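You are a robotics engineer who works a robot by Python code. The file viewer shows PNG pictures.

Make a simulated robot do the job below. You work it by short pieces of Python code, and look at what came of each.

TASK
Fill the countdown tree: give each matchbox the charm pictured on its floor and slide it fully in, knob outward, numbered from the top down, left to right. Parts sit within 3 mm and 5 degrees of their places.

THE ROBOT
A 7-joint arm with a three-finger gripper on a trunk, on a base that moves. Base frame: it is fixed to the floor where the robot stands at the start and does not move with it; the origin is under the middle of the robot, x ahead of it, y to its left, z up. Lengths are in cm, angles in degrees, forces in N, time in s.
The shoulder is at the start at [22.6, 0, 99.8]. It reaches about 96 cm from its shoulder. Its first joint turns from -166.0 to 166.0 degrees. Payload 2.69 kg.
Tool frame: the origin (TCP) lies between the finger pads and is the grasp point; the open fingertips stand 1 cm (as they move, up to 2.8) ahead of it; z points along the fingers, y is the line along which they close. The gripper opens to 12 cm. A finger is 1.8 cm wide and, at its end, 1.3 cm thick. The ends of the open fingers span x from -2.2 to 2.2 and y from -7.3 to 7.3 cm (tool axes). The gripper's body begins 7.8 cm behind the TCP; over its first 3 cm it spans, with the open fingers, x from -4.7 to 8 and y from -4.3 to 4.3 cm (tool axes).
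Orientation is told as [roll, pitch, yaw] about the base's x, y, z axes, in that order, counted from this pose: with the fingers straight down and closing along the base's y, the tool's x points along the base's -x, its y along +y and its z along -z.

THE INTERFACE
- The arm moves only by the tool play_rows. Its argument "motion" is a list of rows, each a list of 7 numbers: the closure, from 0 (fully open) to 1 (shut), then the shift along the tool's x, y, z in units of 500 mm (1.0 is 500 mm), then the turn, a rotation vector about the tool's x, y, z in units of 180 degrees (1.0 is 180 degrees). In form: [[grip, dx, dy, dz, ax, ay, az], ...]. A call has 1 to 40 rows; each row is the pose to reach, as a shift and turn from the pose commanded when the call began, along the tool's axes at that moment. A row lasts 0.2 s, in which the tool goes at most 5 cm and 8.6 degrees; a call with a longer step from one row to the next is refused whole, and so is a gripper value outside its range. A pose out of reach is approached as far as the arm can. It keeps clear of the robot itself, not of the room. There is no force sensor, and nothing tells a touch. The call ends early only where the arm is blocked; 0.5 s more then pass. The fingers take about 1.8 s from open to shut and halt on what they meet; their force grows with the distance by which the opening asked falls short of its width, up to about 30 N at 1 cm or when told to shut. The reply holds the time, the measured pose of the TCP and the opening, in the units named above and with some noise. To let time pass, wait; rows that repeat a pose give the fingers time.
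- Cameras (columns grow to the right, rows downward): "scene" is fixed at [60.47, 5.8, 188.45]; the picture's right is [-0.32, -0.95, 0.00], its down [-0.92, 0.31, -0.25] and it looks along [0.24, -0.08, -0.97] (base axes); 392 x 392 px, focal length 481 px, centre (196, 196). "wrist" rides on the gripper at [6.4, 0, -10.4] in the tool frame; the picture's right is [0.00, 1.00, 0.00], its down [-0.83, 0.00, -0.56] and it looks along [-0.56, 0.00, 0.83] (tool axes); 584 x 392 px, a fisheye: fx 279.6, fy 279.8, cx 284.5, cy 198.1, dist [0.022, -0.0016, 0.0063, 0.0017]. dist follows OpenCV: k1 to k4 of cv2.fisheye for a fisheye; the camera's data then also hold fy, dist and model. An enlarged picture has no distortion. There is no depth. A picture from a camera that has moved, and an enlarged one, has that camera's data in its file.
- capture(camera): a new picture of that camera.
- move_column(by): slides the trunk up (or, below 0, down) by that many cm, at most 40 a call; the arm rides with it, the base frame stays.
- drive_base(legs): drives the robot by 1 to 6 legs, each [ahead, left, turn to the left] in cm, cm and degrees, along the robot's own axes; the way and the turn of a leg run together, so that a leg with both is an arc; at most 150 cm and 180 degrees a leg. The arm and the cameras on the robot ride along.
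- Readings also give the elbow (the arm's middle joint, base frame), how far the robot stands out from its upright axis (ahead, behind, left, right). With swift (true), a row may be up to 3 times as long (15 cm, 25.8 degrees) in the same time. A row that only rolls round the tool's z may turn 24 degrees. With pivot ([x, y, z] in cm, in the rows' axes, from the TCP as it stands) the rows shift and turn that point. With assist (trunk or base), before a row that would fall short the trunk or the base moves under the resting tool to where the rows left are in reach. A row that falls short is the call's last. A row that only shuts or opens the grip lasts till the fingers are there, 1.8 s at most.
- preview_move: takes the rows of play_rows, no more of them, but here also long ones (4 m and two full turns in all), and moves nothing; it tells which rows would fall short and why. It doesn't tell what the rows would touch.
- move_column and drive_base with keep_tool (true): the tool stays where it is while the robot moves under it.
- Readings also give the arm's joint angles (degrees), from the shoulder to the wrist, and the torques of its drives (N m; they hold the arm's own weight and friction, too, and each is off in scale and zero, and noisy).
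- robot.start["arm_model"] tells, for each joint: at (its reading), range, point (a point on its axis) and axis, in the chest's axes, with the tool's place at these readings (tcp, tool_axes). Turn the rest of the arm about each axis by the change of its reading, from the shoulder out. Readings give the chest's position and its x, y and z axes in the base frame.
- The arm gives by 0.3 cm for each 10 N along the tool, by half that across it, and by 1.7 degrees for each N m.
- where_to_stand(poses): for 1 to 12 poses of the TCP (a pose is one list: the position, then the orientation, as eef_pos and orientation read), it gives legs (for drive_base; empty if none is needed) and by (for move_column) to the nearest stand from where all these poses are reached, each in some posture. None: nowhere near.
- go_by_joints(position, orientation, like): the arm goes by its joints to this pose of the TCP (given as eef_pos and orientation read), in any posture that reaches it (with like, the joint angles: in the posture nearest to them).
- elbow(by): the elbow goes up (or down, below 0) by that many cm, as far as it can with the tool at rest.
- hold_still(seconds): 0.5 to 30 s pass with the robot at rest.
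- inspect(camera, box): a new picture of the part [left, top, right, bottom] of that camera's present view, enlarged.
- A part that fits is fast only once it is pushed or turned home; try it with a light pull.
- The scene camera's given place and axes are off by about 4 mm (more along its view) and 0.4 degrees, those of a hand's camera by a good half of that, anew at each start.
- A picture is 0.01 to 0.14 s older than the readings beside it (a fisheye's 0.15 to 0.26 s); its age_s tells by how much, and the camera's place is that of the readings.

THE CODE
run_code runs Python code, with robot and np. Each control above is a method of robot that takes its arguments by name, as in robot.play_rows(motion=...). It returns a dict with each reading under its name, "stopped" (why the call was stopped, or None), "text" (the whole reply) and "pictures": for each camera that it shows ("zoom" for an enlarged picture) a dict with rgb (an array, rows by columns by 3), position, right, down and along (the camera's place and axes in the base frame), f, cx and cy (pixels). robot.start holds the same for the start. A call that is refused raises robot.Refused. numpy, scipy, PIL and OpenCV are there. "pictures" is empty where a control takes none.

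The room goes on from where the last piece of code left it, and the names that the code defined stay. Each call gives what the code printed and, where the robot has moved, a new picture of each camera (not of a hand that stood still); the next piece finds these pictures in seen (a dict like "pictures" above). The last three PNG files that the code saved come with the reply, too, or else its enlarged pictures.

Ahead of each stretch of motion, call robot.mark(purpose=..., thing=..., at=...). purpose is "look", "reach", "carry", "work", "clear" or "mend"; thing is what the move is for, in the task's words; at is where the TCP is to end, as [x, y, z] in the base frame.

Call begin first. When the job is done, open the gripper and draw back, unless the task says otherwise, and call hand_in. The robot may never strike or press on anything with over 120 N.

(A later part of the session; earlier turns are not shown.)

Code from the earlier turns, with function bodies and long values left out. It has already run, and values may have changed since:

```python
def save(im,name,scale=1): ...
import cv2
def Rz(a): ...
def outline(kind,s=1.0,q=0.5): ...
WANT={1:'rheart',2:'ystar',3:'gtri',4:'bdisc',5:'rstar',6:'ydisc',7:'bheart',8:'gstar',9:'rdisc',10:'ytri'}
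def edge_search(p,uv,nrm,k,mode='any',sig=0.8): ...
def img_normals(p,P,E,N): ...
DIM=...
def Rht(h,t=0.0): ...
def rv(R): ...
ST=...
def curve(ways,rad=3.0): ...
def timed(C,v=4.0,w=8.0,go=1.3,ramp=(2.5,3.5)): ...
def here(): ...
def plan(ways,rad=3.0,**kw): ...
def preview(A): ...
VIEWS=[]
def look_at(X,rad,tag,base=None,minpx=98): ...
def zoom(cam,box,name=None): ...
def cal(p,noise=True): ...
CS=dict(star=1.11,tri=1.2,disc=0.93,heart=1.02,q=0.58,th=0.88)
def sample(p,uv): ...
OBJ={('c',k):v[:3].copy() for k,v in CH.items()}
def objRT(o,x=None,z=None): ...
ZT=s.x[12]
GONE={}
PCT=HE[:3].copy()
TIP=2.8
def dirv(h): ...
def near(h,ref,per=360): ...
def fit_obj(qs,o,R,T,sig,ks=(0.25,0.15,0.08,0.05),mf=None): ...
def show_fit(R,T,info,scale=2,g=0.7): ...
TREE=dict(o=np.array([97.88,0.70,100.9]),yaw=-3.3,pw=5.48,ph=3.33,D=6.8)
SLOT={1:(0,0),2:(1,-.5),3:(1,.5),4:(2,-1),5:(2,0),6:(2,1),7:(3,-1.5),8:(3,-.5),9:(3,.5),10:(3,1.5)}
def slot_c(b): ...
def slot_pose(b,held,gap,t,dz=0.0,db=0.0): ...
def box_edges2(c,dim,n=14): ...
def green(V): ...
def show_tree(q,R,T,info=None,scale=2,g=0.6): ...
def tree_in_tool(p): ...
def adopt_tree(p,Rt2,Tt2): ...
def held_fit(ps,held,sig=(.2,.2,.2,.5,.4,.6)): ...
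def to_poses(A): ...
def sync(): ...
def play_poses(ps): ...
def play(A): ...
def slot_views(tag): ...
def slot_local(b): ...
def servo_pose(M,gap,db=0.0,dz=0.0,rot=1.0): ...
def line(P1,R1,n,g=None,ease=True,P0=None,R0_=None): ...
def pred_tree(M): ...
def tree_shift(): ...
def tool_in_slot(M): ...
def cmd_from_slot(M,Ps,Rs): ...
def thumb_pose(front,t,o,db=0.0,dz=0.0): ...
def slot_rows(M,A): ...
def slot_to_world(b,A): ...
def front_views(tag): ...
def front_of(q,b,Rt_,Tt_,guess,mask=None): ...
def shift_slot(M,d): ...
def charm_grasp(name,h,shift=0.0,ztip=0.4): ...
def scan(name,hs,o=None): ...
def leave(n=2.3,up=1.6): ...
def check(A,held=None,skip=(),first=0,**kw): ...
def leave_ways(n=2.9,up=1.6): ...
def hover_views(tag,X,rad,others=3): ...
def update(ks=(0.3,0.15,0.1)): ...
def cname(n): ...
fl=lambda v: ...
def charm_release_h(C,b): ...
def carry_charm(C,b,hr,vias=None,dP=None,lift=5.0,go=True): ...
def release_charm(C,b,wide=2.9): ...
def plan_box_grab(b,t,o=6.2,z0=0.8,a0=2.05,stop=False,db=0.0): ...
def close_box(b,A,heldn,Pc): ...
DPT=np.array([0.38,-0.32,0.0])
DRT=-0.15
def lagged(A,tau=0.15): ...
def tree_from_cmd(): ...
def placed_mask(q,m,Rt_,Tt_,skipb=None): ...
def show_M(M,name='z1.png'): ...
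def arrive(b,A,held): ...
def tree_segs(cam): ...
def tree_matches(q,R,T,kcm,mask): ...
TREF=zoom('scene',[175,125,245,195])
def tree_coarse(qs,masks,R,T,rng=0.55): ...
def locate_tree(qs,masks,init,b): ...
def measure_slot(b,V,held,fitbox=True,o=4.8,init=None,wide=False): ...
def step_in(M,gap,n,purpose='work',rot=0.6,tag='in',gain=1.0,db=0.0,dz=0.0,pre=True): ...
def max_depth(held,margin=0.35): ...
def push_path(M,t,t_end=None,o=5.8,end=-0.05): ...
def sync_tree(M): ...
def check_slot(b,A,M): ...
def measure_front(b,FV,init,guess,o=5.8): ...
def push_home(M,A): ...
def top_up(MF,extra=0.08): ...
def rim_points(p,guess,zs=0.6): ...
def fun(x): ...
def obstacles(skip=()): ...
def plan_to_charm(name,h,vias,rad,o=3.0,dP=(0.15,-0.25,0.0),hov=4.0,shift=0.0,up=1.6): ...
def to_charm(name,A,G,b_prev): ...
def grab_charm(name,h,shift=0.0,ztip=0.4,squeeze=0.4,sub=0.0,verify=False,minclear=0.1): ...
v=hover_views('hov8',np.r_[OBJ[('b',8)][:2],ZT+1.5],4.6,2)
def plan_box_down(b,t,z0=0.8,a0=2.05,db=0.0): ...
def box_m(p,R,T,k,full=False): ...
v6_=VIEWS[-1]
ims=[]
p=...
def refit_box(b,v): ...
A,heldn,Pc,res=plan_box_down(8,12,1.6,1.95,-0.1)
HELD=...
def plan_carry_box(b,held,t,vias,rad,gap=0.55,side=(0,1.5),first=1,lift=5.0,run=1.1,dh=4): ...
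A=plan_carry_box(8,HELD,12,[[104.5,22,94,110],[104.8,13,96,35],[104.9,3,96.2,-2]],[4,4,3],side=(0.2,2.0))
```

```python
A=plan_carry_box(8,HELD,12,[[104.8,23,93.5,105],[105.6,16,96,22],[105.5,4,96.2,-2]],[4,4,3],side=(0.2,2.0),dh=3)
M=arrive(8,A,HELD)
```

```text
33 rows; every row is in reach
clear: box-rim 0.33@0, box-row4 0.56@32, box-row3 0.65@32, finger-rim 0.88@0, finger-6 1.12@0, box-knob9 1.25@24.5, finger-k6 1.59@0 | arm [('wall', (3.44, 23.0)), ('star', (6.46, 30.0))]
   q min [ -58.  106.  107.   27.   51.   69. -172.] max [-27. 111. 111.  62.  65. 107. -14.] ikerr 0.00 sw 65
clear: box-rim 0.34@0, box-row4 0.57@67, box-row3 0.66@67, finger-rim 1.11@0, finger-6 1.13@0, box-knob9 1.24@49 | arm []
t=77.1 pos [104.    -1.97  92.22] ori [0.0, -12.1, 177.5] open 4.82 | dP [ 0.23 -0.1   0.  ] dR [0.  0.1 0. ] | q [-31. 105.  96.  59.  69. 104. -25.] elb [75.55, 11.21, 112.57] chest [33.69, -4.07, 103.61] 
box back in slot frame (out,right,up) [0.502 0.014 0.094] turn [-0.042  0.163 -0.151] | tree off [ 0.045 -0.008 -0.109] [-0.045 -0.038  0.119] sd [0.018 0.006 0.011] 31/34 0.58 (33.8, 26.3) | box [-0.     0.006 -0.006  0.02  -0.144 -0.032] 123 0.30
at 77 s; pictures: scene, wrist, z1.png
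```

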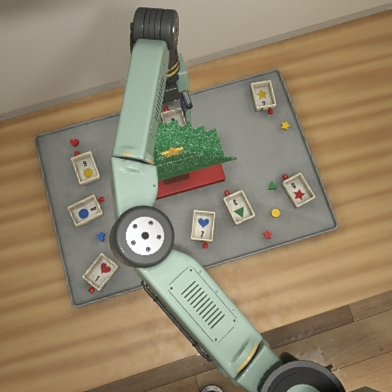

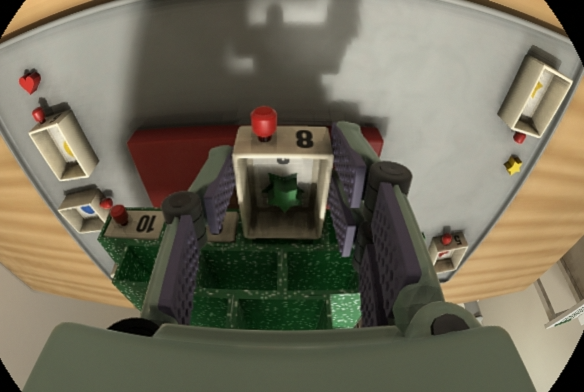

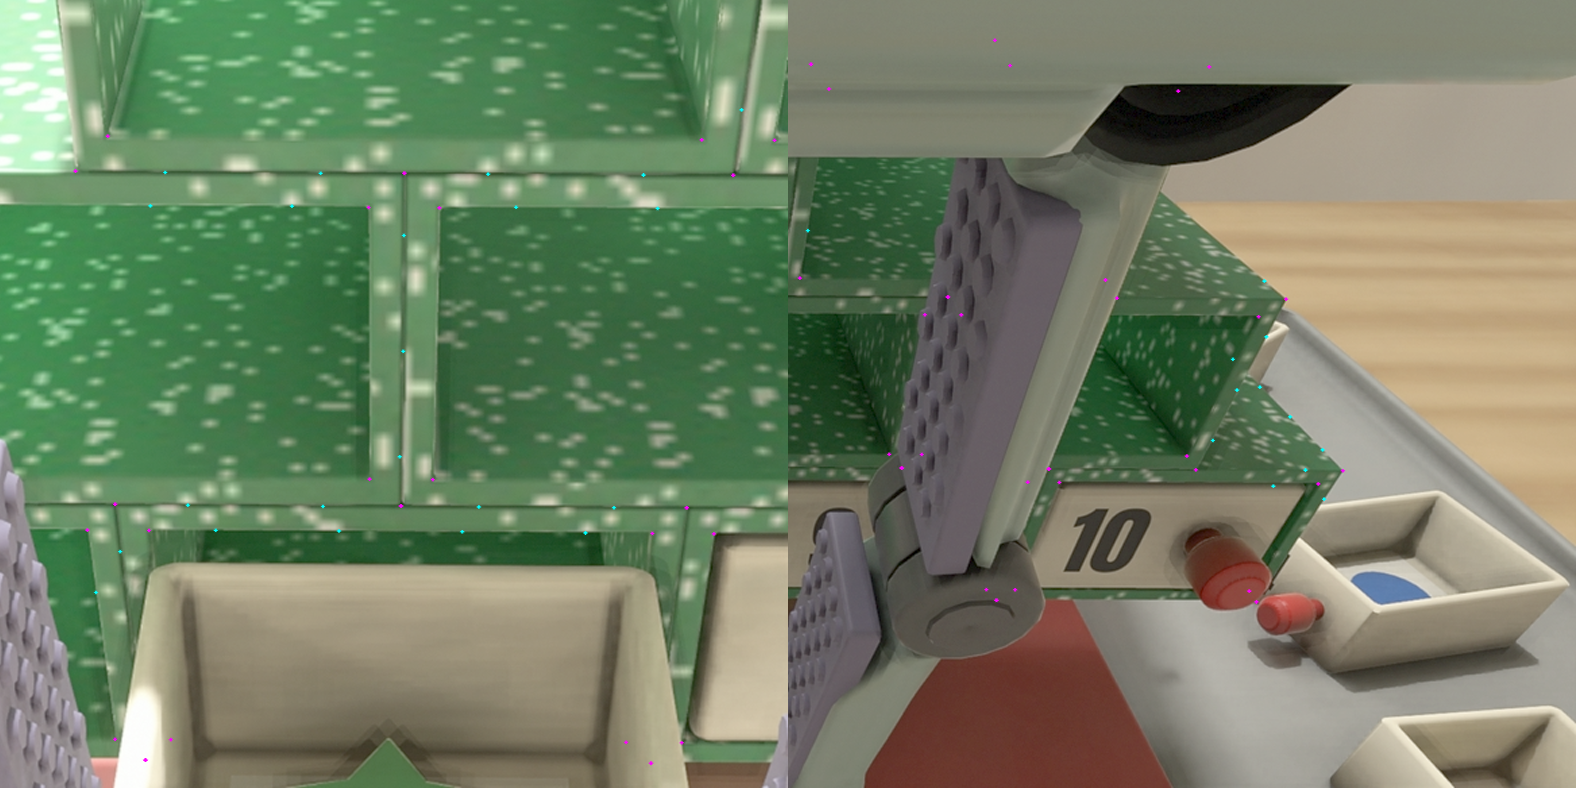

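```python
def tree_shift():
    p=zoom('scene',[175,125,245,195]); a=cv2.cvtColor(TREF['rgb'],cv2.COLOR_RGB2GRAY).astype(np.float32); b=cv2.cvtColor(p['rgb'],cv2.COLOR_RGB2GRAY).astype(np.float32); out=[]
    for (x0,y0,x1,y1) in [(190,70,270,170),(260,165,350,215),(235,260,300,330),(60,60,160,160)]:
        Tm=a[y0:y1,x0:x1]; r=cv2.matchTemplate(b[y0-20:y1+20,x0-20:x1+20],Tm,cv2.TM_CCOEFF_NORMED); _,mx,_,(i,j)=cv2.minMaxLoc(r)
        if 0<i<40 and 0<j<40 and mx>0.8:
            di=0.5*(r[j,i-1]-r[j,i+1])/(r[j,i-1]-2*r[j,i]+r[j,i+1]); dj=0.5*(r[j-1,i]-r[j+1,i])/(r[j-1,i]-2*r[j,i]+r[j+1,i])
            out.append((round(float((i+di-20)*0.039),3),round(float((j+dj-20)*0.039),3)))
    print('   tree shift cm (right,down)',out); ST['tshift']=max([np.hypot(*o) for o in out]) if out else None
def depth_for(M,margin=0.35):
    Rb,Tb=M['held']; d=max_depth(M['held'],margin); r,c=SLOT[M['b']]
    X=(np.array([-4.7,0,-7.8])-Tb)@Rb; zc=-(r+.5)*3.3-1.3+X[2]
    if zc<0.3 and abs(c)<1.4: d=min(d,X[0]+3.3-margin)
    return d
def insert(M,gain=0.9):
    global TREF
    TREF=zoom('scene',[175,125,245,195])
    M=step_in(M,-0.45,3,gain=gain)
    if M['e'][0]<-0.3 and abs(M['e'][1])<0.12 and abs(M['e'][2])<0.13 and (ST['tshift'] or 0)<0.03:
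        d=depth_for(M); print('depth',d); M=step_in(M,-d,5,rot=0.3,tag='deep',gain=0.7); M['deep']=True
    return M
M=insert(M)
if M.get('deep'): A=push_path(M,13,17); check_slot(8,A,M)
```

```text
t=78.5 pos [102.8   -2.1   92.17] ori [-0.1, -12.1, 177.4] open 4.82 | dP [-0.01 -0.27  0.03] dR [ 0.08  0.19 -0.21] | q [-33. 105.  96.  63.  68. 103. -27.] elb [74.43, 12.04, 112.56] chest [33.68, -4.07, 103.61] 
   torques [0.5, 20.77, -7.25, -1.49, -0.39, 0.02, -0.1]
box back in slot frame (out,right,up) [-0.407 -0.005 -0.013] turn [ 0.021  0.396 -0.177] | tree off [-0.044  0.006  0.054] [-0.01  -0.024  0.124] sd [0.026 0.006 0.013] 26/30 0.62 (28.3, 21.7) | box [-0.008  0.     0.014  0.028  0.306  0.008] 92 0.23
   tree shift cm (right,down) [(0.017, 0.058), (0.009, 0.069), (0.0, 0.061), (0.013, 0.051)]
at 79 s; pictures: scene, wrist, z1.png
```

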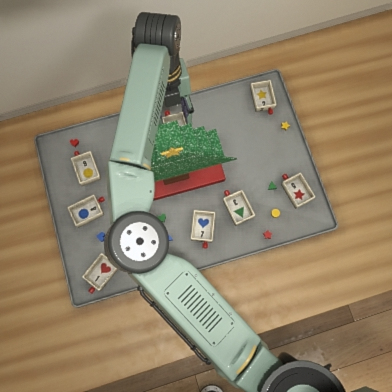

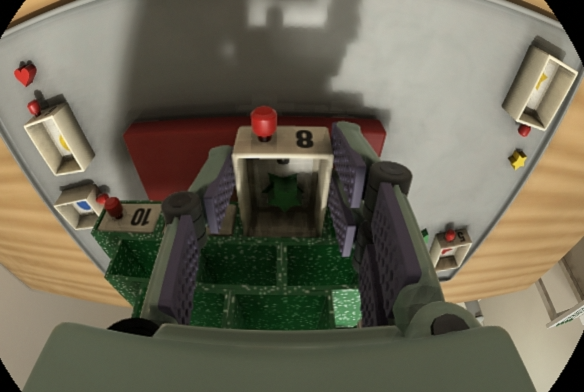

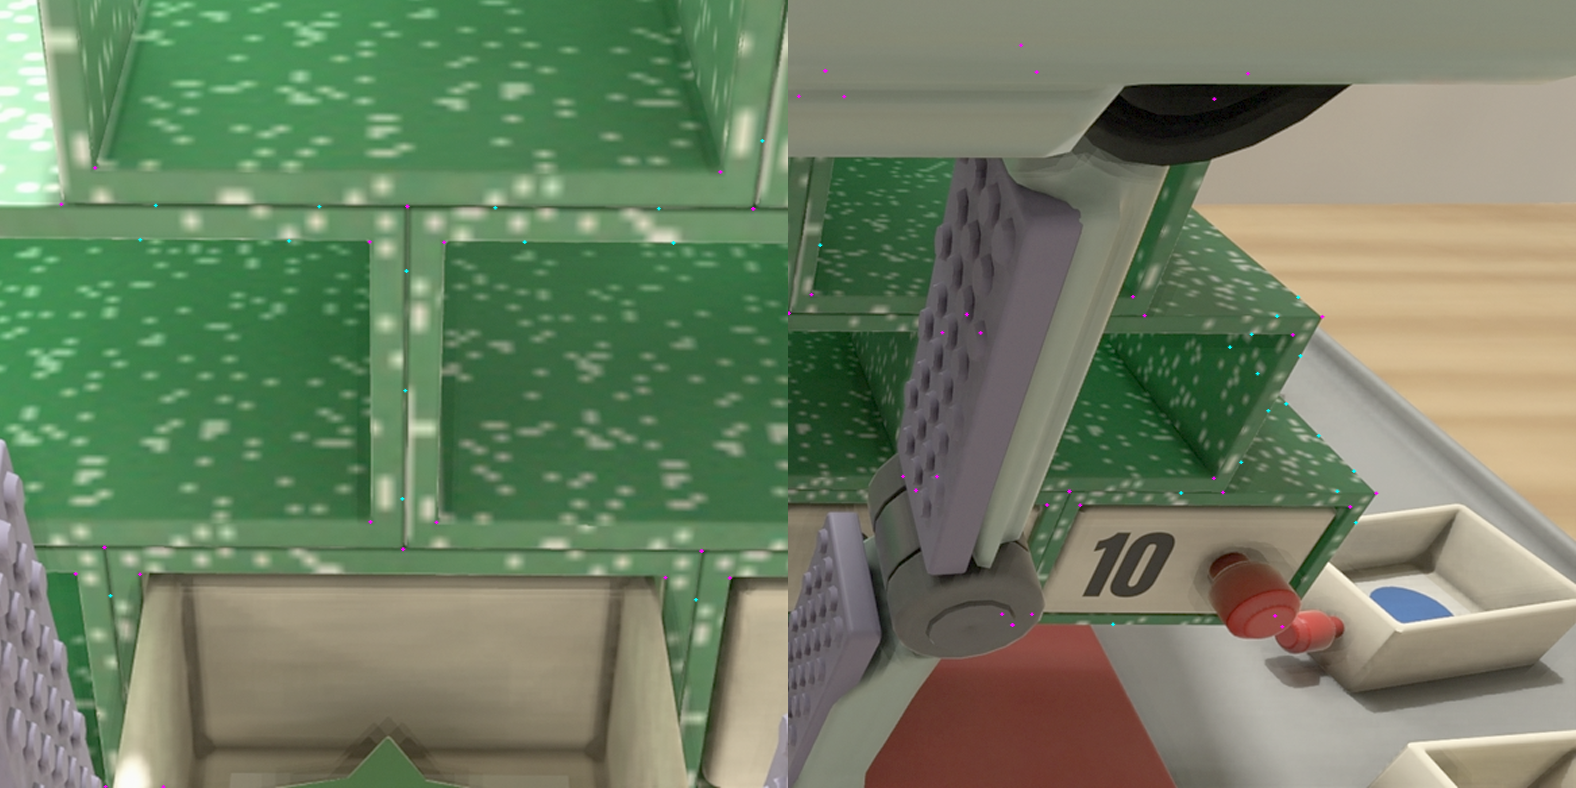

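```python
def go_deep(M):
    global TREF
    TREF=zoom('scene',[175,125,245,195])
    d=depth_for(M); print('depth',d); M=step_in(M,-d,5,rot=0.3,tag='deep',gain=0.8,dz=0.03); M['deep']=True; return M
M=go_deep(M); A=push_path(M,13,17); check_slot(8,A,M);
```

```text
depth 2.445615375997478
t=79.8 pos [100.83  -2.03  92.21] ori [-0.1, -11.9, 177.4] open 4.82 | dP [ 0.06 -0.31  0.02] dR [ 0.08  0.11 -0.26] | q [-37. 106.  94.  70.  68. 102. -30.] elb [73.51, 14.05, 113.03] chest [33.69, -4.06, 103.61] 
   torques [0.83, 20.59, -8.23, -1.95, -0.67, 0.37, -0.03]
box back in slot frame (out,right,up) [-2.328 -0.029 -0.012] turn [-0.009  0.216 -0.073] | tree off [-0.117  0.027  0.037] [ 0.024  0.061 -0.051] sd [0.039 0.013 0.02 ] 28/31 0.54 (28.0, 24.3)
   tree shift cm (right,down) [(0.001, 0.0), (0.001, 0.0), (0.001, 0.0), (0.001, 0.0)]
clear: finger-row4 0.15@15, body-row1 0.49@1, finger-row3 0.79@15, link-row3 1.27@15, link-row2 1.61@0, finger-row2 1.69@1 | arm [('wall', (2.97, 6.0)), ('star', (3.38, 7.0))]
   q min [-36. 103.  95.  50.  66. 102. -31.] max [-25. 106.  98.  69.  70. 105. -22.] ikerr 0.00 sw 77
at 80 s; pictures: scene, wrist, z1.png
```

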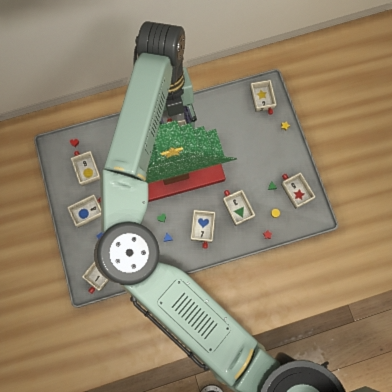

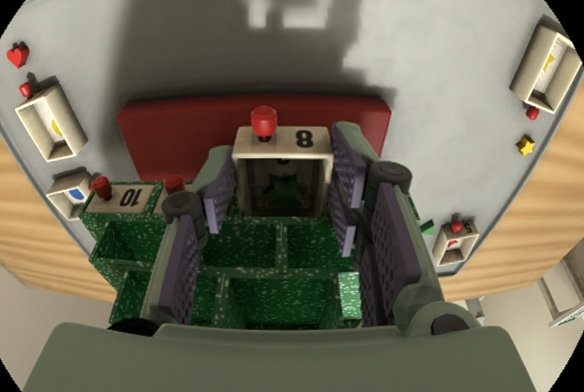

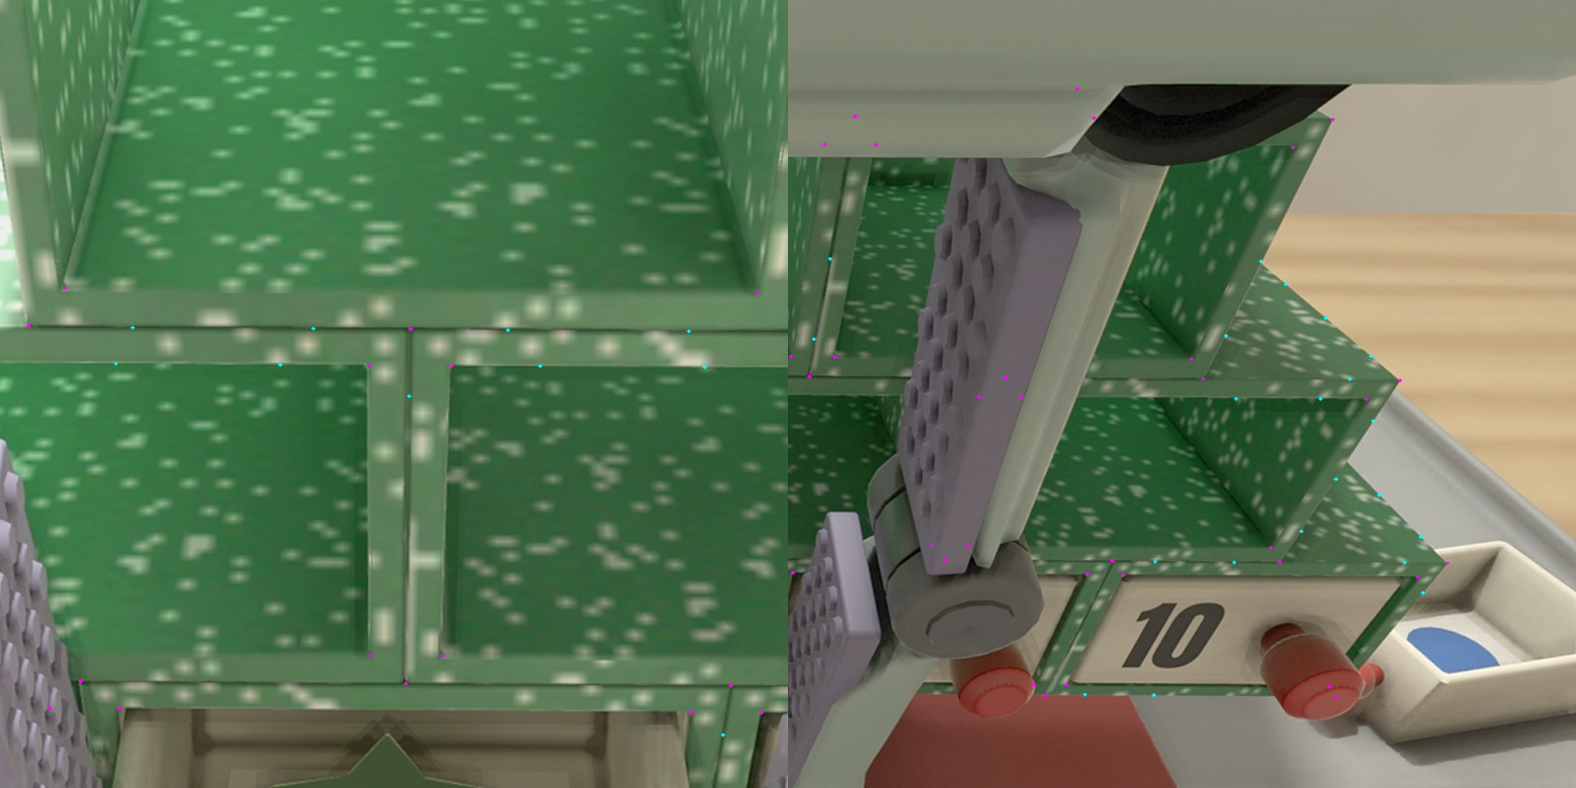

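```python
A=push_path(M,13,17,end=0.02)
MF=push_home(M,A)
if MF['front']>0.1 and MF['fth']>0.1: MF=top_up(MF)
```

```text
t=83.2 pos [100.46  -4.69  90.71] ori [-0.1, -16.6, 177.0] open 5.74 | dP [ 0.21 -0.39 -0.06] dR [ 0.11 -0.4  -0.37] | q [-32. 104.  96.  66.  66. 105. -31.] elb [75.01, 11.65, 111.82] chest [33.77, -4.03, 103.72] 
   torques [-0.91, 20.72, -7.53, -1.63, -0.87, 1.71, -0.16]
   tree shift cm (right,down) [(0.001, 0.002), (0.002, 0.001), (0.002, 0.001), (0.001, 0.002)]
front 0.030 (n=9), by the thumb 0.045, thumb off knob [0.03 0.07] | tree [0.01 0.   0.  ] 79 0.76 (61.3, 49.6)
at 83 s; pictures: scene, wrist, z2.png
```

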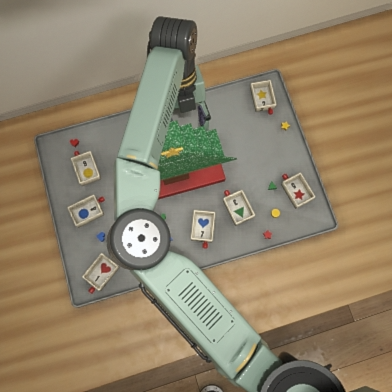

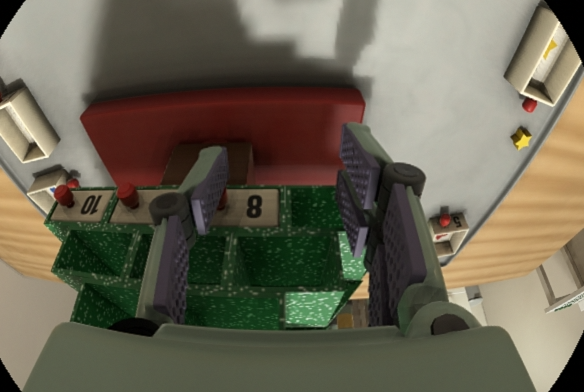

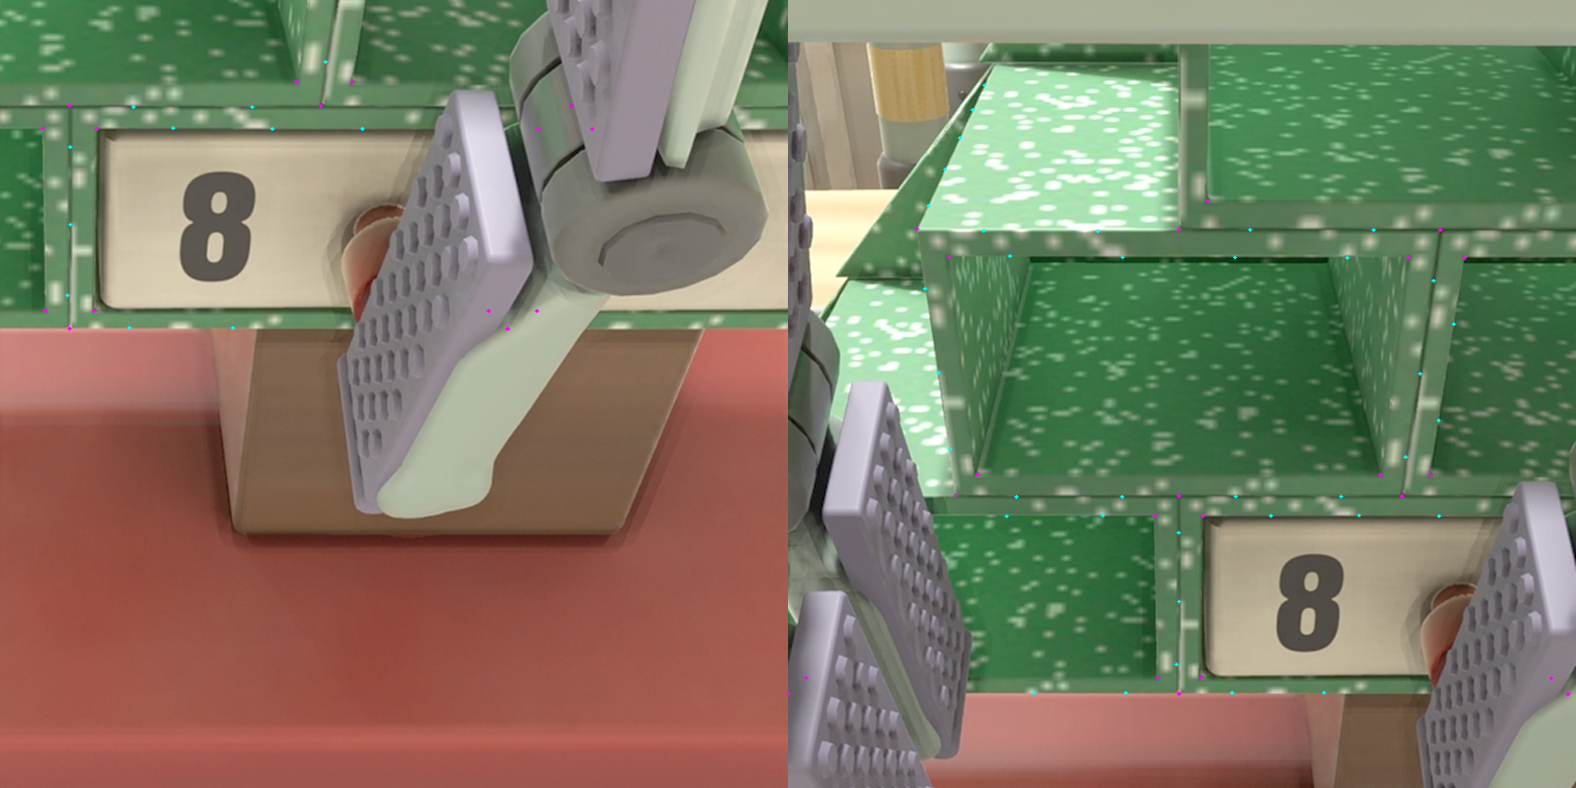

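```python
X,yw=sync_tree(MF); print(X-slot_c(8),yw)
TREE['o']=TREE['o']+[-0.06,0,0]
scan('bheart',[-25.8,-115.8,64.2],2.9); scan('ydisc',np.arange(-40,70,15),2.9)
A,G,cl=plan_to_charm('bheart',-25.8,[[103.3,17,97.3,-6,8,5.2],[90,20.5,94,-20,2,3.6]],[5,5],o=2.9,up=2.2)
```

```text
[-0.14 -0.01 -0.07] -2.7329129224312445
bheart ['-26: bdisc 1.71', '-116: 1 1.14', '64: 4 1.01']
ydisc ['-40: 5 1.26', '-25: 5 1.22', '-10: 5 1.42', '5: 5 1.83', '20: rstar 1.65', '35: 5 1.30', '50: 5 1.21', '65: 5 1.35']
15 rows; every row is in reach
clear: finger-knob8 1.77@0, finger-panel 1.89@9.5, finger-row4 2.14@0, finger-row3 2.25@5.5, finger-4 2.33@13, body-row1 2.46@0 | arm [('star', (4.25, 0.0)), ('wall', (5.26, 0.0))]
   q min [-85. 104.  89.  54.  67.  85. -29.] max [-29. 109.  96. 106.  75. 106.   6.] ikerr 0.00 sw 77
clear: finger-panel 1.69@18, finger-row3 1.88@10, finger-knob8 2.08@0, finger-4 2.30@28 | arm []
at 83 s; pictures: scene, wrist
```

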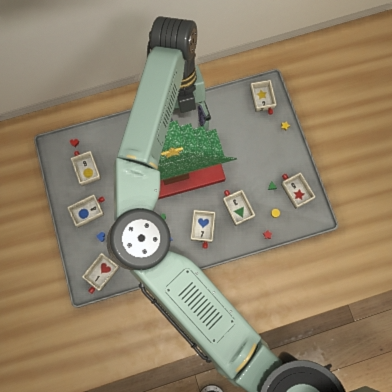

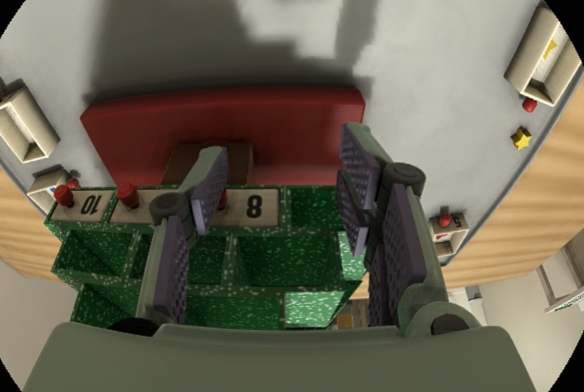

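```python
def charm_grasp(name,h,shift=0.0,ztip=0.4):
    c=OBJ[('c',name)]; kind=name[1:]; O=outline(kind,CS[kind],CS['q'])@Rz(c[2])[:2,:2].T
    u=dirv(h+90)[:2]; v=dirv(h)[:2]; s=O@u; w=s.max()-s.min(); mid=(s.max()+s.min())/2; lat=0.0
    if kind=='heart' and abs(u@dirv(c[2])[:2])<0.7: lat=((O@v)[s.argmax()]+(O@v)[s.argmin()])/2
    return np.r_[c[:2]+u*mid+v*(lat+shift),ZT+ztip+TIP],w
A,G,cl=plan_to_charm('bheart',-25.8,[[103.3,17,97.3,-6,8,5.2],[90,20.5,94,-20,2,3.6]],[5,5],o=2.9,up=2.2)
to_charm('bheart',A,G,8)
```

```text
16 rows; every row is in reach
clear: finger-knob8 1.61@0, finger-row4 1.98@0, finger-panel 2.01@10, finger-row3 2.15@5.5, body-row1 2.38@0, finger-4 2.48@13.5 | arm [('star', (4.06, 0.0)), ('wall', (5.24, 0.0))]
   q min [-86. 104.  88.  54.  67.  85. -29.] max [-29. 109.  96. 106.  75. 106.   6.] ikerr 0.00 sw 77
clear: finger-row3 1.89@11, finger-panel 1.93@19, finger-knob8 2.01@0, finger-row4 2.35@0 | arm []
t=86.6 pos [84.59 21.6  87.73] ori [0.0, 0.3, 154.1] open 2.88 | dP [ 0.08 -0.31  0.09] dR [-0.13 -0.27 -0.1 ] | q [-86. 104.  89. 106.  77.  87.   6.] elb [49.41, 30.96, 112.31] chest [33.72, -4.0, 103.73] 
131 med res px 0.29 S [-0.52 -0.05 -0.32 -0.26 -0.25  0.21] W [ 0.13 -0.26  0.08  0.06 -0.28  0.08] sdW [0.02 0.03 0.03 0.05 0.05 0.05] ZT 80.39+-0.05 bias [-0.29 -0.32] {'L': 6.636, 'W': 4.835, 'H': 2.605, 't': 0.3, 'r': 0.08, 'rv': 0.25, 'rt': 0.14, 'rb': 0.15, 'star': 1.101, 'tri': 1.219, 'disc': 0.931, 'heart': 1.048, 'q': 0.58, 'th': 1.073}
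stop noise [ 0.07  0.03 -0.08 -0.    0.02 -0.08] offs [ 0.33 -0.4   0.22] [-0.04 -0.4  -0.05]
[ 84.61  21.51 243.92]
at 87 s; pictures: scene, wrist, z3.png
```

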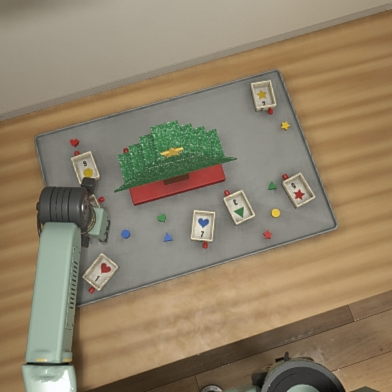

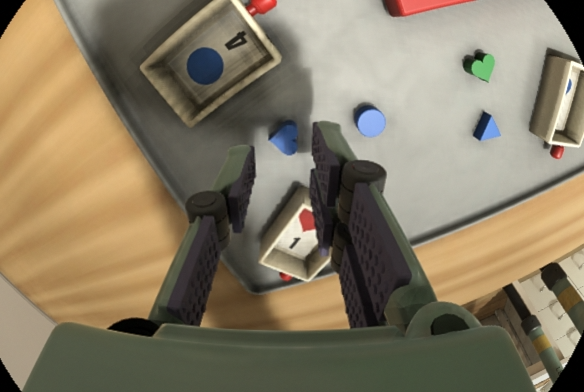

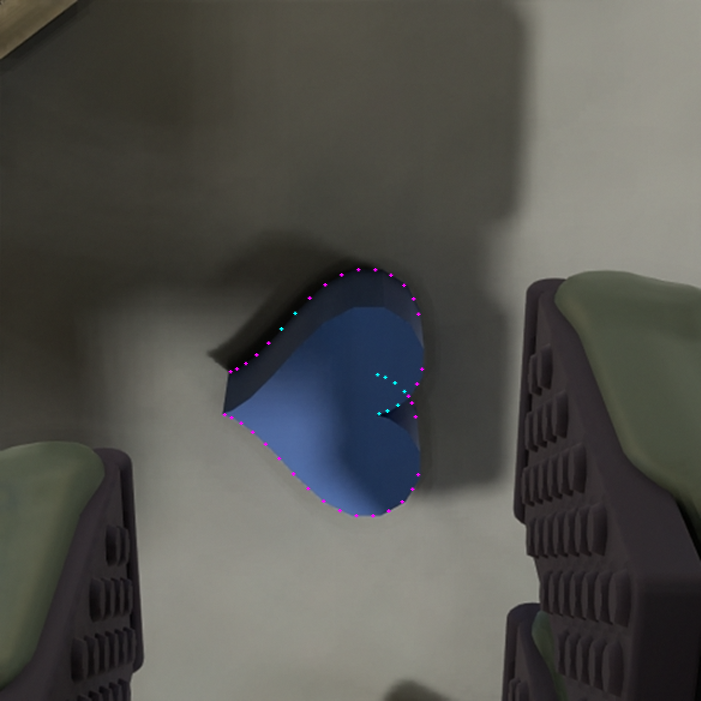

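```python
PICA=lambda b:-1.03 if 'heart' in WANT[b] else -0.85
def release_pose(b,h,Tt,gap=0.3):
    R,T=objRT(('b',b)); X=T+R@[PICA(b),0,0]; o=Rht(h)@np.r_[Tt[:2],0]
    return np.r_[(X-o)[:2],ZT+DIM['H']+gap+TIP]
def release_charm(C,b,wide=2.9):
    R,T=objRT(('b',b)); e=C['e']; a0=here(); d=R@np.array([PICA(b)-e[0],-e[1],min(0,0.33-C['over'])]); a0[:3]+=d
    robot.mark(purpose='carry',thing='%s into matchbox %d'%(cname(C['name']),b),at=fl(a0[:3]))
    A=np.array([a0]) if np.linalg.norm(d)>0.15 else np.zeros((0,6))
    a1=a0.copy() if len(A) else here(); a1[5]=wide
    play(np.vstack([A,a1]))
h=near(OBJ[('c','bheart')][2]+90,-26)
ST['dP']=ST['dP']-[0.05,-0.05,0.1]
C=grab_charm('bheart',h,verify=True)
C['href']=60; hr=near(charm_release_h(C,7),60); print(hr)
if C['ok']: carry_charm(C,7,hr,vias=[[81,12,88.6,15]],dP=np.array([0.15,-0.25,0.05]))
```

```text
clear: finger-floor 0.38@5, finger-bdisc 1.65@3.5, finger-1 1.65@5, finger-4 1.91@2 | arm [('panel', (13.08, 5.0)), ('row2', (13.95, 5.0))]
   q min [-86. 101.  89. 106.  77.  84.   5.] max [-86. 104.  93. 107.  81.  87.   6.] ikerr 0.00 sw 80
t=87.9 pos [84.58 21.72 83.49] ori [-0.1, 0.1, 153.5] open 2.88 | dP [ 0.18 -0.29  0.02] dR [ 0.05 -0.13 -0.45] | q [-86. 101.  93. 107.  80.  84.   6.] elb [49.46, 30.77, 110.01] chest [33.72, -4.01, 103.73] 
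before closing: off [ 0.14  0.07 -0.12] turn 0.3 31
t=88.8 pos [84.58 21.86 83.46] ori [-0.1, 0.1, 153.5] open 1.87 | dP [ 0.07 -0.06 -0.01] dR [ 0.05 -0.13 -0.45] | q [-86. 101.  93. 107.  80.  84.   6.] elb [49.89, 31.22, 110.35] chest [33.72, -4.01, 103.72] 
width 1.89 opening 1.87 | charm in tool [0.04 0.14 3.03] moved [-0.02  0.04  0.17  0.04  0.02 -0.41] 29
66.08207357247386
clear: finger-7 0.50@15, finger-1 1.80@0.5, finger-4 2.28@0, finger-bdisc 2.42@0, finger-k7 2.62@15 | arm [('star', (6.92, 15.0)), ('panel', (8.85, 15.0))]
   q min [ -86.  101.   83.  106.   74.   84. -126.] max [-70. 105.  92. 130.  80.  87.   6.] ikerr 0.00 sw 79
16 rows
t=92.5 pos [80.03 -1.59 86.2 ] ori [-0.1, -0.3, -114.2] open 1.87 | dP [ 0.07 -0.32  0.06] dR [-0.23  0.21 -0.33] | q [ -71.  108.   88.  130.   74.   80. -124.] elb [58.29, 27.0, 114.38] chest [33.66, -3.99, 103.49] 
133 med res px 0.29 S [-0.52 -0.04 -0.32 -0.26 -0.25  0.21] W [ 0.14 -0.26  0.08  0.07 -0.28  0.08] sdW [0.02 0.03 0.03 0.05 0.05 0.05] ZT 80.41+-0.05 bias [-0.3  -0.32] {'L': 6.636, 'W': 4.834, 'H': 2.603, 't': 0.3, 'r': 0.08, 'rv': 0.25, 'rt': 0.14, 'rb': 0.15, 'star': 1.102, 'tri': 1.22, 'disc': 0.931, 'heart': 1.048, 'q': 0.58, 'th': 1.071}
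stop noise [ 0.07 -0.05  0.17  0.17 -0.04 -0.05] offs [ 0.13 -0.26  0.03] [-0.07  0.03 -0.27]
charm in box frame [-1.03  0.03  2.74] tips over rim 0.37
at 92 s; pictures: scene, wrist, z1.png, z2.png
```

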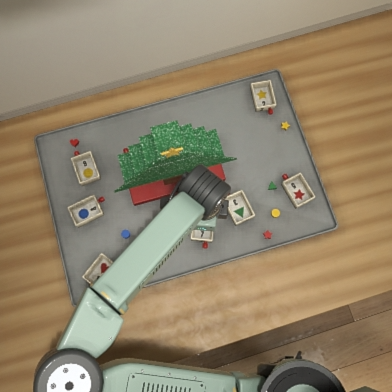

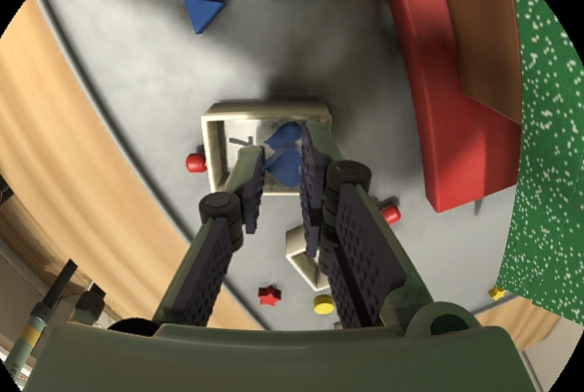

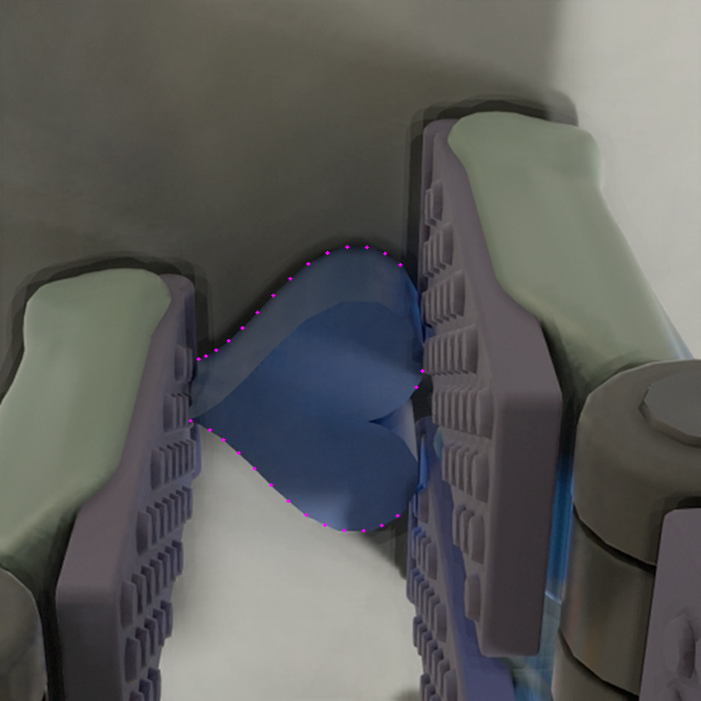

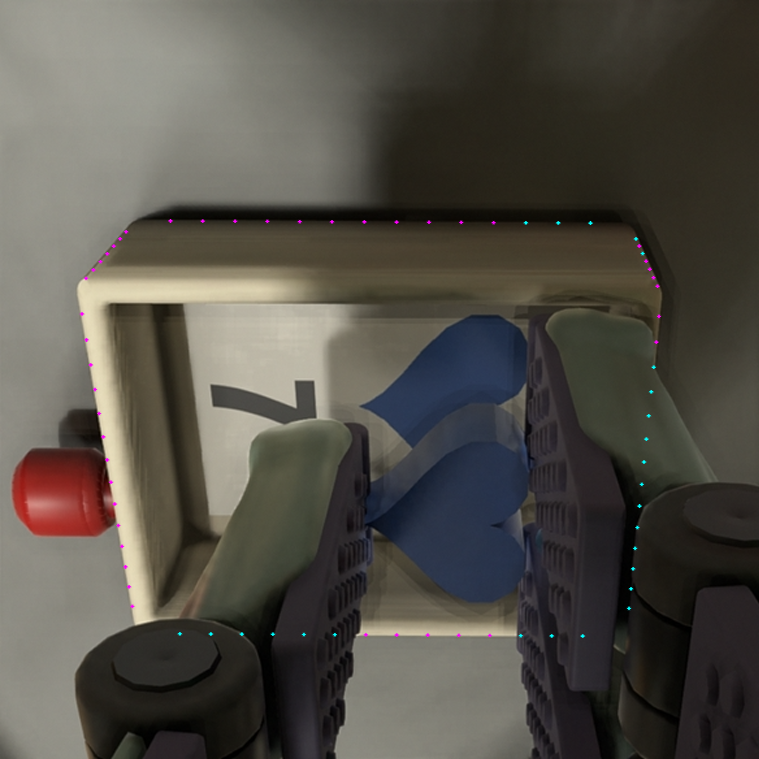

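```python
release_charm(C,7,3.0)
def plan_hop(name,h,o=3.0,vias=(),dP=(0.1,-0.25,0.05),hov=4.0,rad=()):
    G,w=charm_grasp(name,h); P=ST['P']; E=G-np.array(dP)+[0,0,hov]; u=E-P; u[2]=0; u/=np.linalg.norm(u)
    A=plan([[*(P+u*0.8+[0,0,2.0]),ST['h'],0,o]]+[list(v) for v in vias]+[[*E,h,0,o]],rad=[1.2]+list(rad))
    print(len(A),'rows;',preview(A)); r=check(A,skip=('floor',),first=1,n=5); return A,G,r[0][1][0]
A,G,cl=plan_hop('ydisc',10)
if cl>0.3: to_charm('ydisc',A,G,7)
v=look_at(np.r_[OBJ[('b',7)][:2],ZT+1.5],4.6,'hov_ydisc'); save(v['rgb'],'z2.png',1.2)
```

```text
t=93.0 pos [80.03 -1.6  86.18] ori [0.0, 0.1, -114.2] open 2.99 | dP [ 0.07 -0.33  0.04] dR [ 0.09 -0.04 -0.33] | q [ -70.  108.   88.  130.   74.   80. -124.] elb [58.53, 26.95, 114.79] chest [33.66, -3.99, 103.49] 
11 rows; every row is in reach
clear: finger-7 0.97@0, finger-3 1.83@7.5, finger-k7 2.20@0, finger-5 2.54@10, finger-k3 3.15@3.5 | arm [('star', (7.36, 0.0)), ('panel', (9.37, 0.0))]
   q min [ -70.  109.   84.  130.   72.   81. -125.] max [-45. 109.  87. 131.  74.  82. -94.] ikerr 0.00 sw 74
t=95.7 pos [ 76.98 -17.71  87.54] ori [0.1, 0.1, -170.5] open 2.99 | dP [ 0.09 -0.13 -0.02] dR [-0.08 -0.12 -0.5 ] | q [-45. 106.  84. 130.  74.  84. -95.] elb [70.39, 17.64, 113.8] chest [33.65, -3.98, 103.52] 
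138 med res px 0.30 S [-0.53 -0.07 -0.31 -0.26 -0.25  0.2 ] W [ 0.14 -0.25  0.09  0.07 -0.26  0.06] sdW [0.02 0.03 0.03 0.05 0.05 0.05] ZT 80.41+-0.05 bias [-0.3  -0.33] {'L': 6.637, 'W': 4.834, 'H': 2.602, 't': 0.3, 'r': 0.08, 'rv': 0.25, 'rt': 0.14, 'rb': 0.15, 'star': 1.102, 'tri': 1.219, 'disc': 0.931, 'heart': 1.048, 'q': 0.58, 'th': 1.072}
stop noise [ 0.01  0.18  0.08 -0.11  0.42 -0.29] offs [ 0.16 -0.17  0.1 ] [-0.3  -0.22  0.04]
[ 77.01 -17.83  64.81]
at 96 s; pictures: scene, wrist, z3.png, z2.png
```

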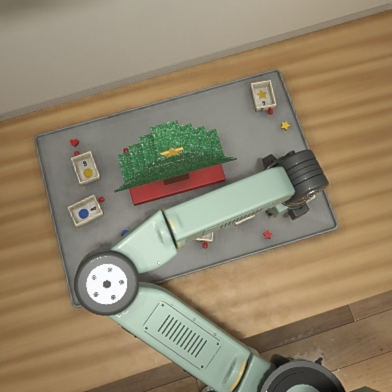

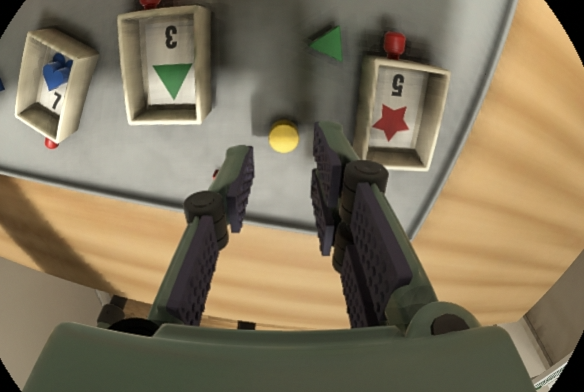

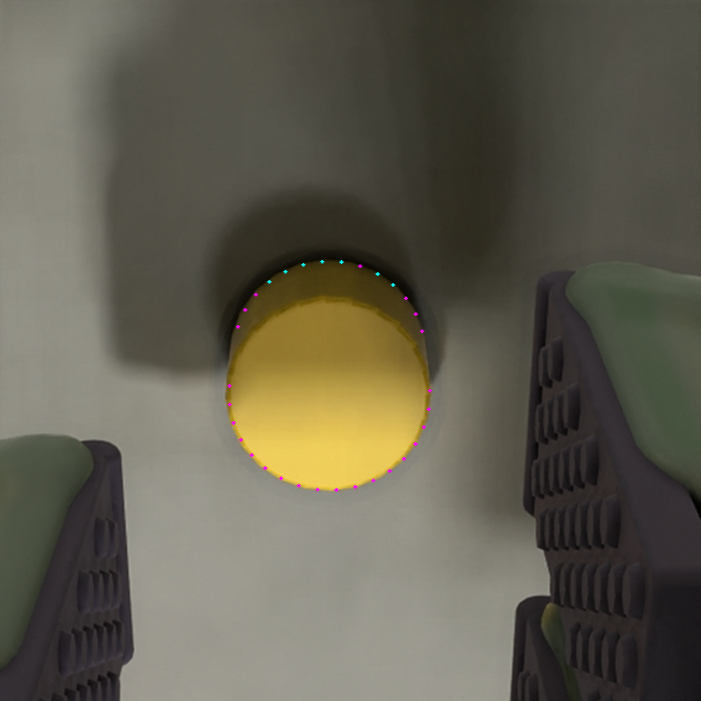

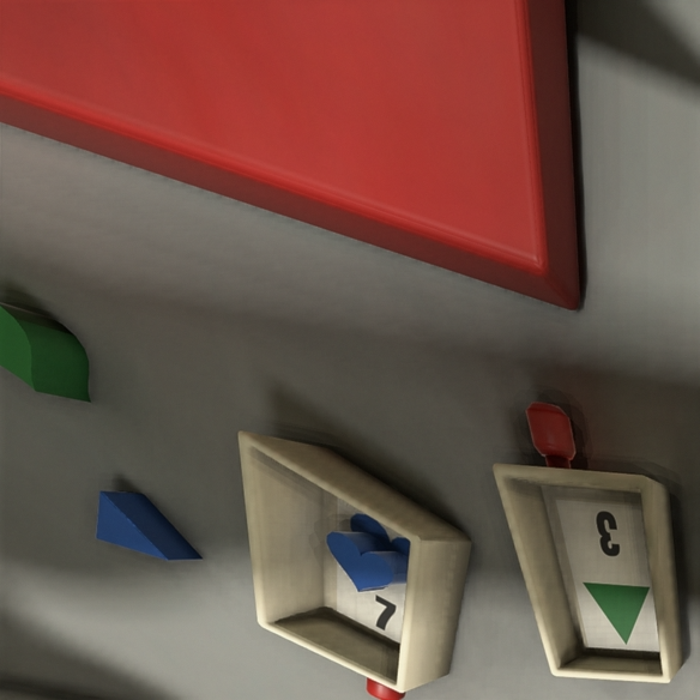

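```python
C=grab_charm('ydisc',10,sub=0.02)
hr=charm_release_h(C,6); vias=[[78.5,6,89,6],[84,20,89,4],[93,22,88.8,3]]
A=carry_charm(C,6,hr,vias=vias,dP=np.array([0.3,-0.3,0.05]),go=False); r_=check(lagged(A),skip=('floor',),first=3,sub=1,arm=False,n=5)
if C['ok'] and min(v[0] for k,v in r_ if k[1] in('panel','row1','row2','row3','row4','star'))>1.5: carry_charm(C,6,hr,vias=vias,dP=np.array([0.3,-0.3,0.05]))
```

```text
clear: finger-floor 0.38@5, finger-rstar 1.74@5, finger-5 1.88@3, finger-3 1.99@2 | arm [('star', (10.75, 5.0)), ('panel', (11.96, 5.0))]
   q min [-45. 104.  84. 130.  74.  81. -97.] max [-44. 106.  90. 131.  79.  84. -95.] ikerr 0.00 sw 77
t=97.7 pos [ 76.88 -17.79  83.6 ] ori [0.1, 0.0, -170.5] open 1.87 | dP [ 0.03 -0.13  0.1 ] dR [-0.1  -0.02 -0.47] | q [-44. 104.  90. 131.  79.  80. -96.] elb [71.17, 17.64, 112.3] chest [33.66, -3.99, 103.52] 
width 1.86 opening 1.87 | charm in tool [0.12 0.01 3.16] moved [ 0.06 -0.1   0.04 -0.03  0.02  0.  ] 22
clear: finger-6 0.48@19, finger-rstar 2.32@0, finger-3 2.47@1.5, finger-gtri 2.60@0, finger-k6 2.62@19 | arm [('star', (9.68, 8.0)), ('panel', (11.72, 9.0))]
   q min [-86. 103.  81.  74.  71.  81. -96.] max [-44. 108.  97. 133.  78.  88. -16.] ikerr 0.00 sw 77
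20 rows
every row is in reach
clear: finger-6 0.50@41, finger-3 2.25@4, finger-rstar 2.34@0, finger-gtri 2.61@0, finger-k6 2.64@41 | arm []
clear: finger-6 0.48@19, finger-rstar 2.32@0, finger-3 2.47@1.5, finger-gtri 2.60@0, finger-k6 2.62@19 | arm [('star', (9.68, 8.0)), ('panel', (11.72, 9.0))]
   q min [-86. 103.  81.  74.  71.  81. -96.] max [-44. 108.  97. 133.  78.  88. -16.] ikerr 0.00 sw 77
20 rows
t=102.0 pos [99.91 20.33 86.29] ori [0.2, 0.0, -177.2] open 1.87 | dP [ 0.2  -0.2   0.13] dR [-0.2  -0.01 -0.08] | q [-61.  96.  88.  75.  84.  93. -17.] elb [64.13, 25.58, 107.52] chest [33.62, -4.11, 103.69] 
142 med res px 0.29 S [-0.53 -0.04 -0.33 -0.25 -0.26  0.19] W [ 0.14 -0.24  0.09  0.07 -0.26  0.06] sdW [0.02 0.03 0.03 0.05 0.05 0.05] ZT 80.39+-0.05 bias [-0.32 -0.32] {'L': 6.641, 'W': 4.837, 'H': 2.599, 't': 0.3, 'r': 0.08, 'rv': 0.25, 'rt': 0.14, 'rb': 0.15, 'star': 1.105, 'tri': 1.223, 'disc': 0.933, 'heart': 1.05, 'q': 0.58, 'th': 1.067}
stop noise [ 0.08  0.13 -0.07 -0.06  0.09  0.02] offs [ 0.15 -0.26  0.17] [-0.29 -0.17  0.14]
charm in box frame [-1.    0.01  2.78] tips over rim 0.53
at 102 s; pictures: scene, wrist, z1.png, z2.png
```

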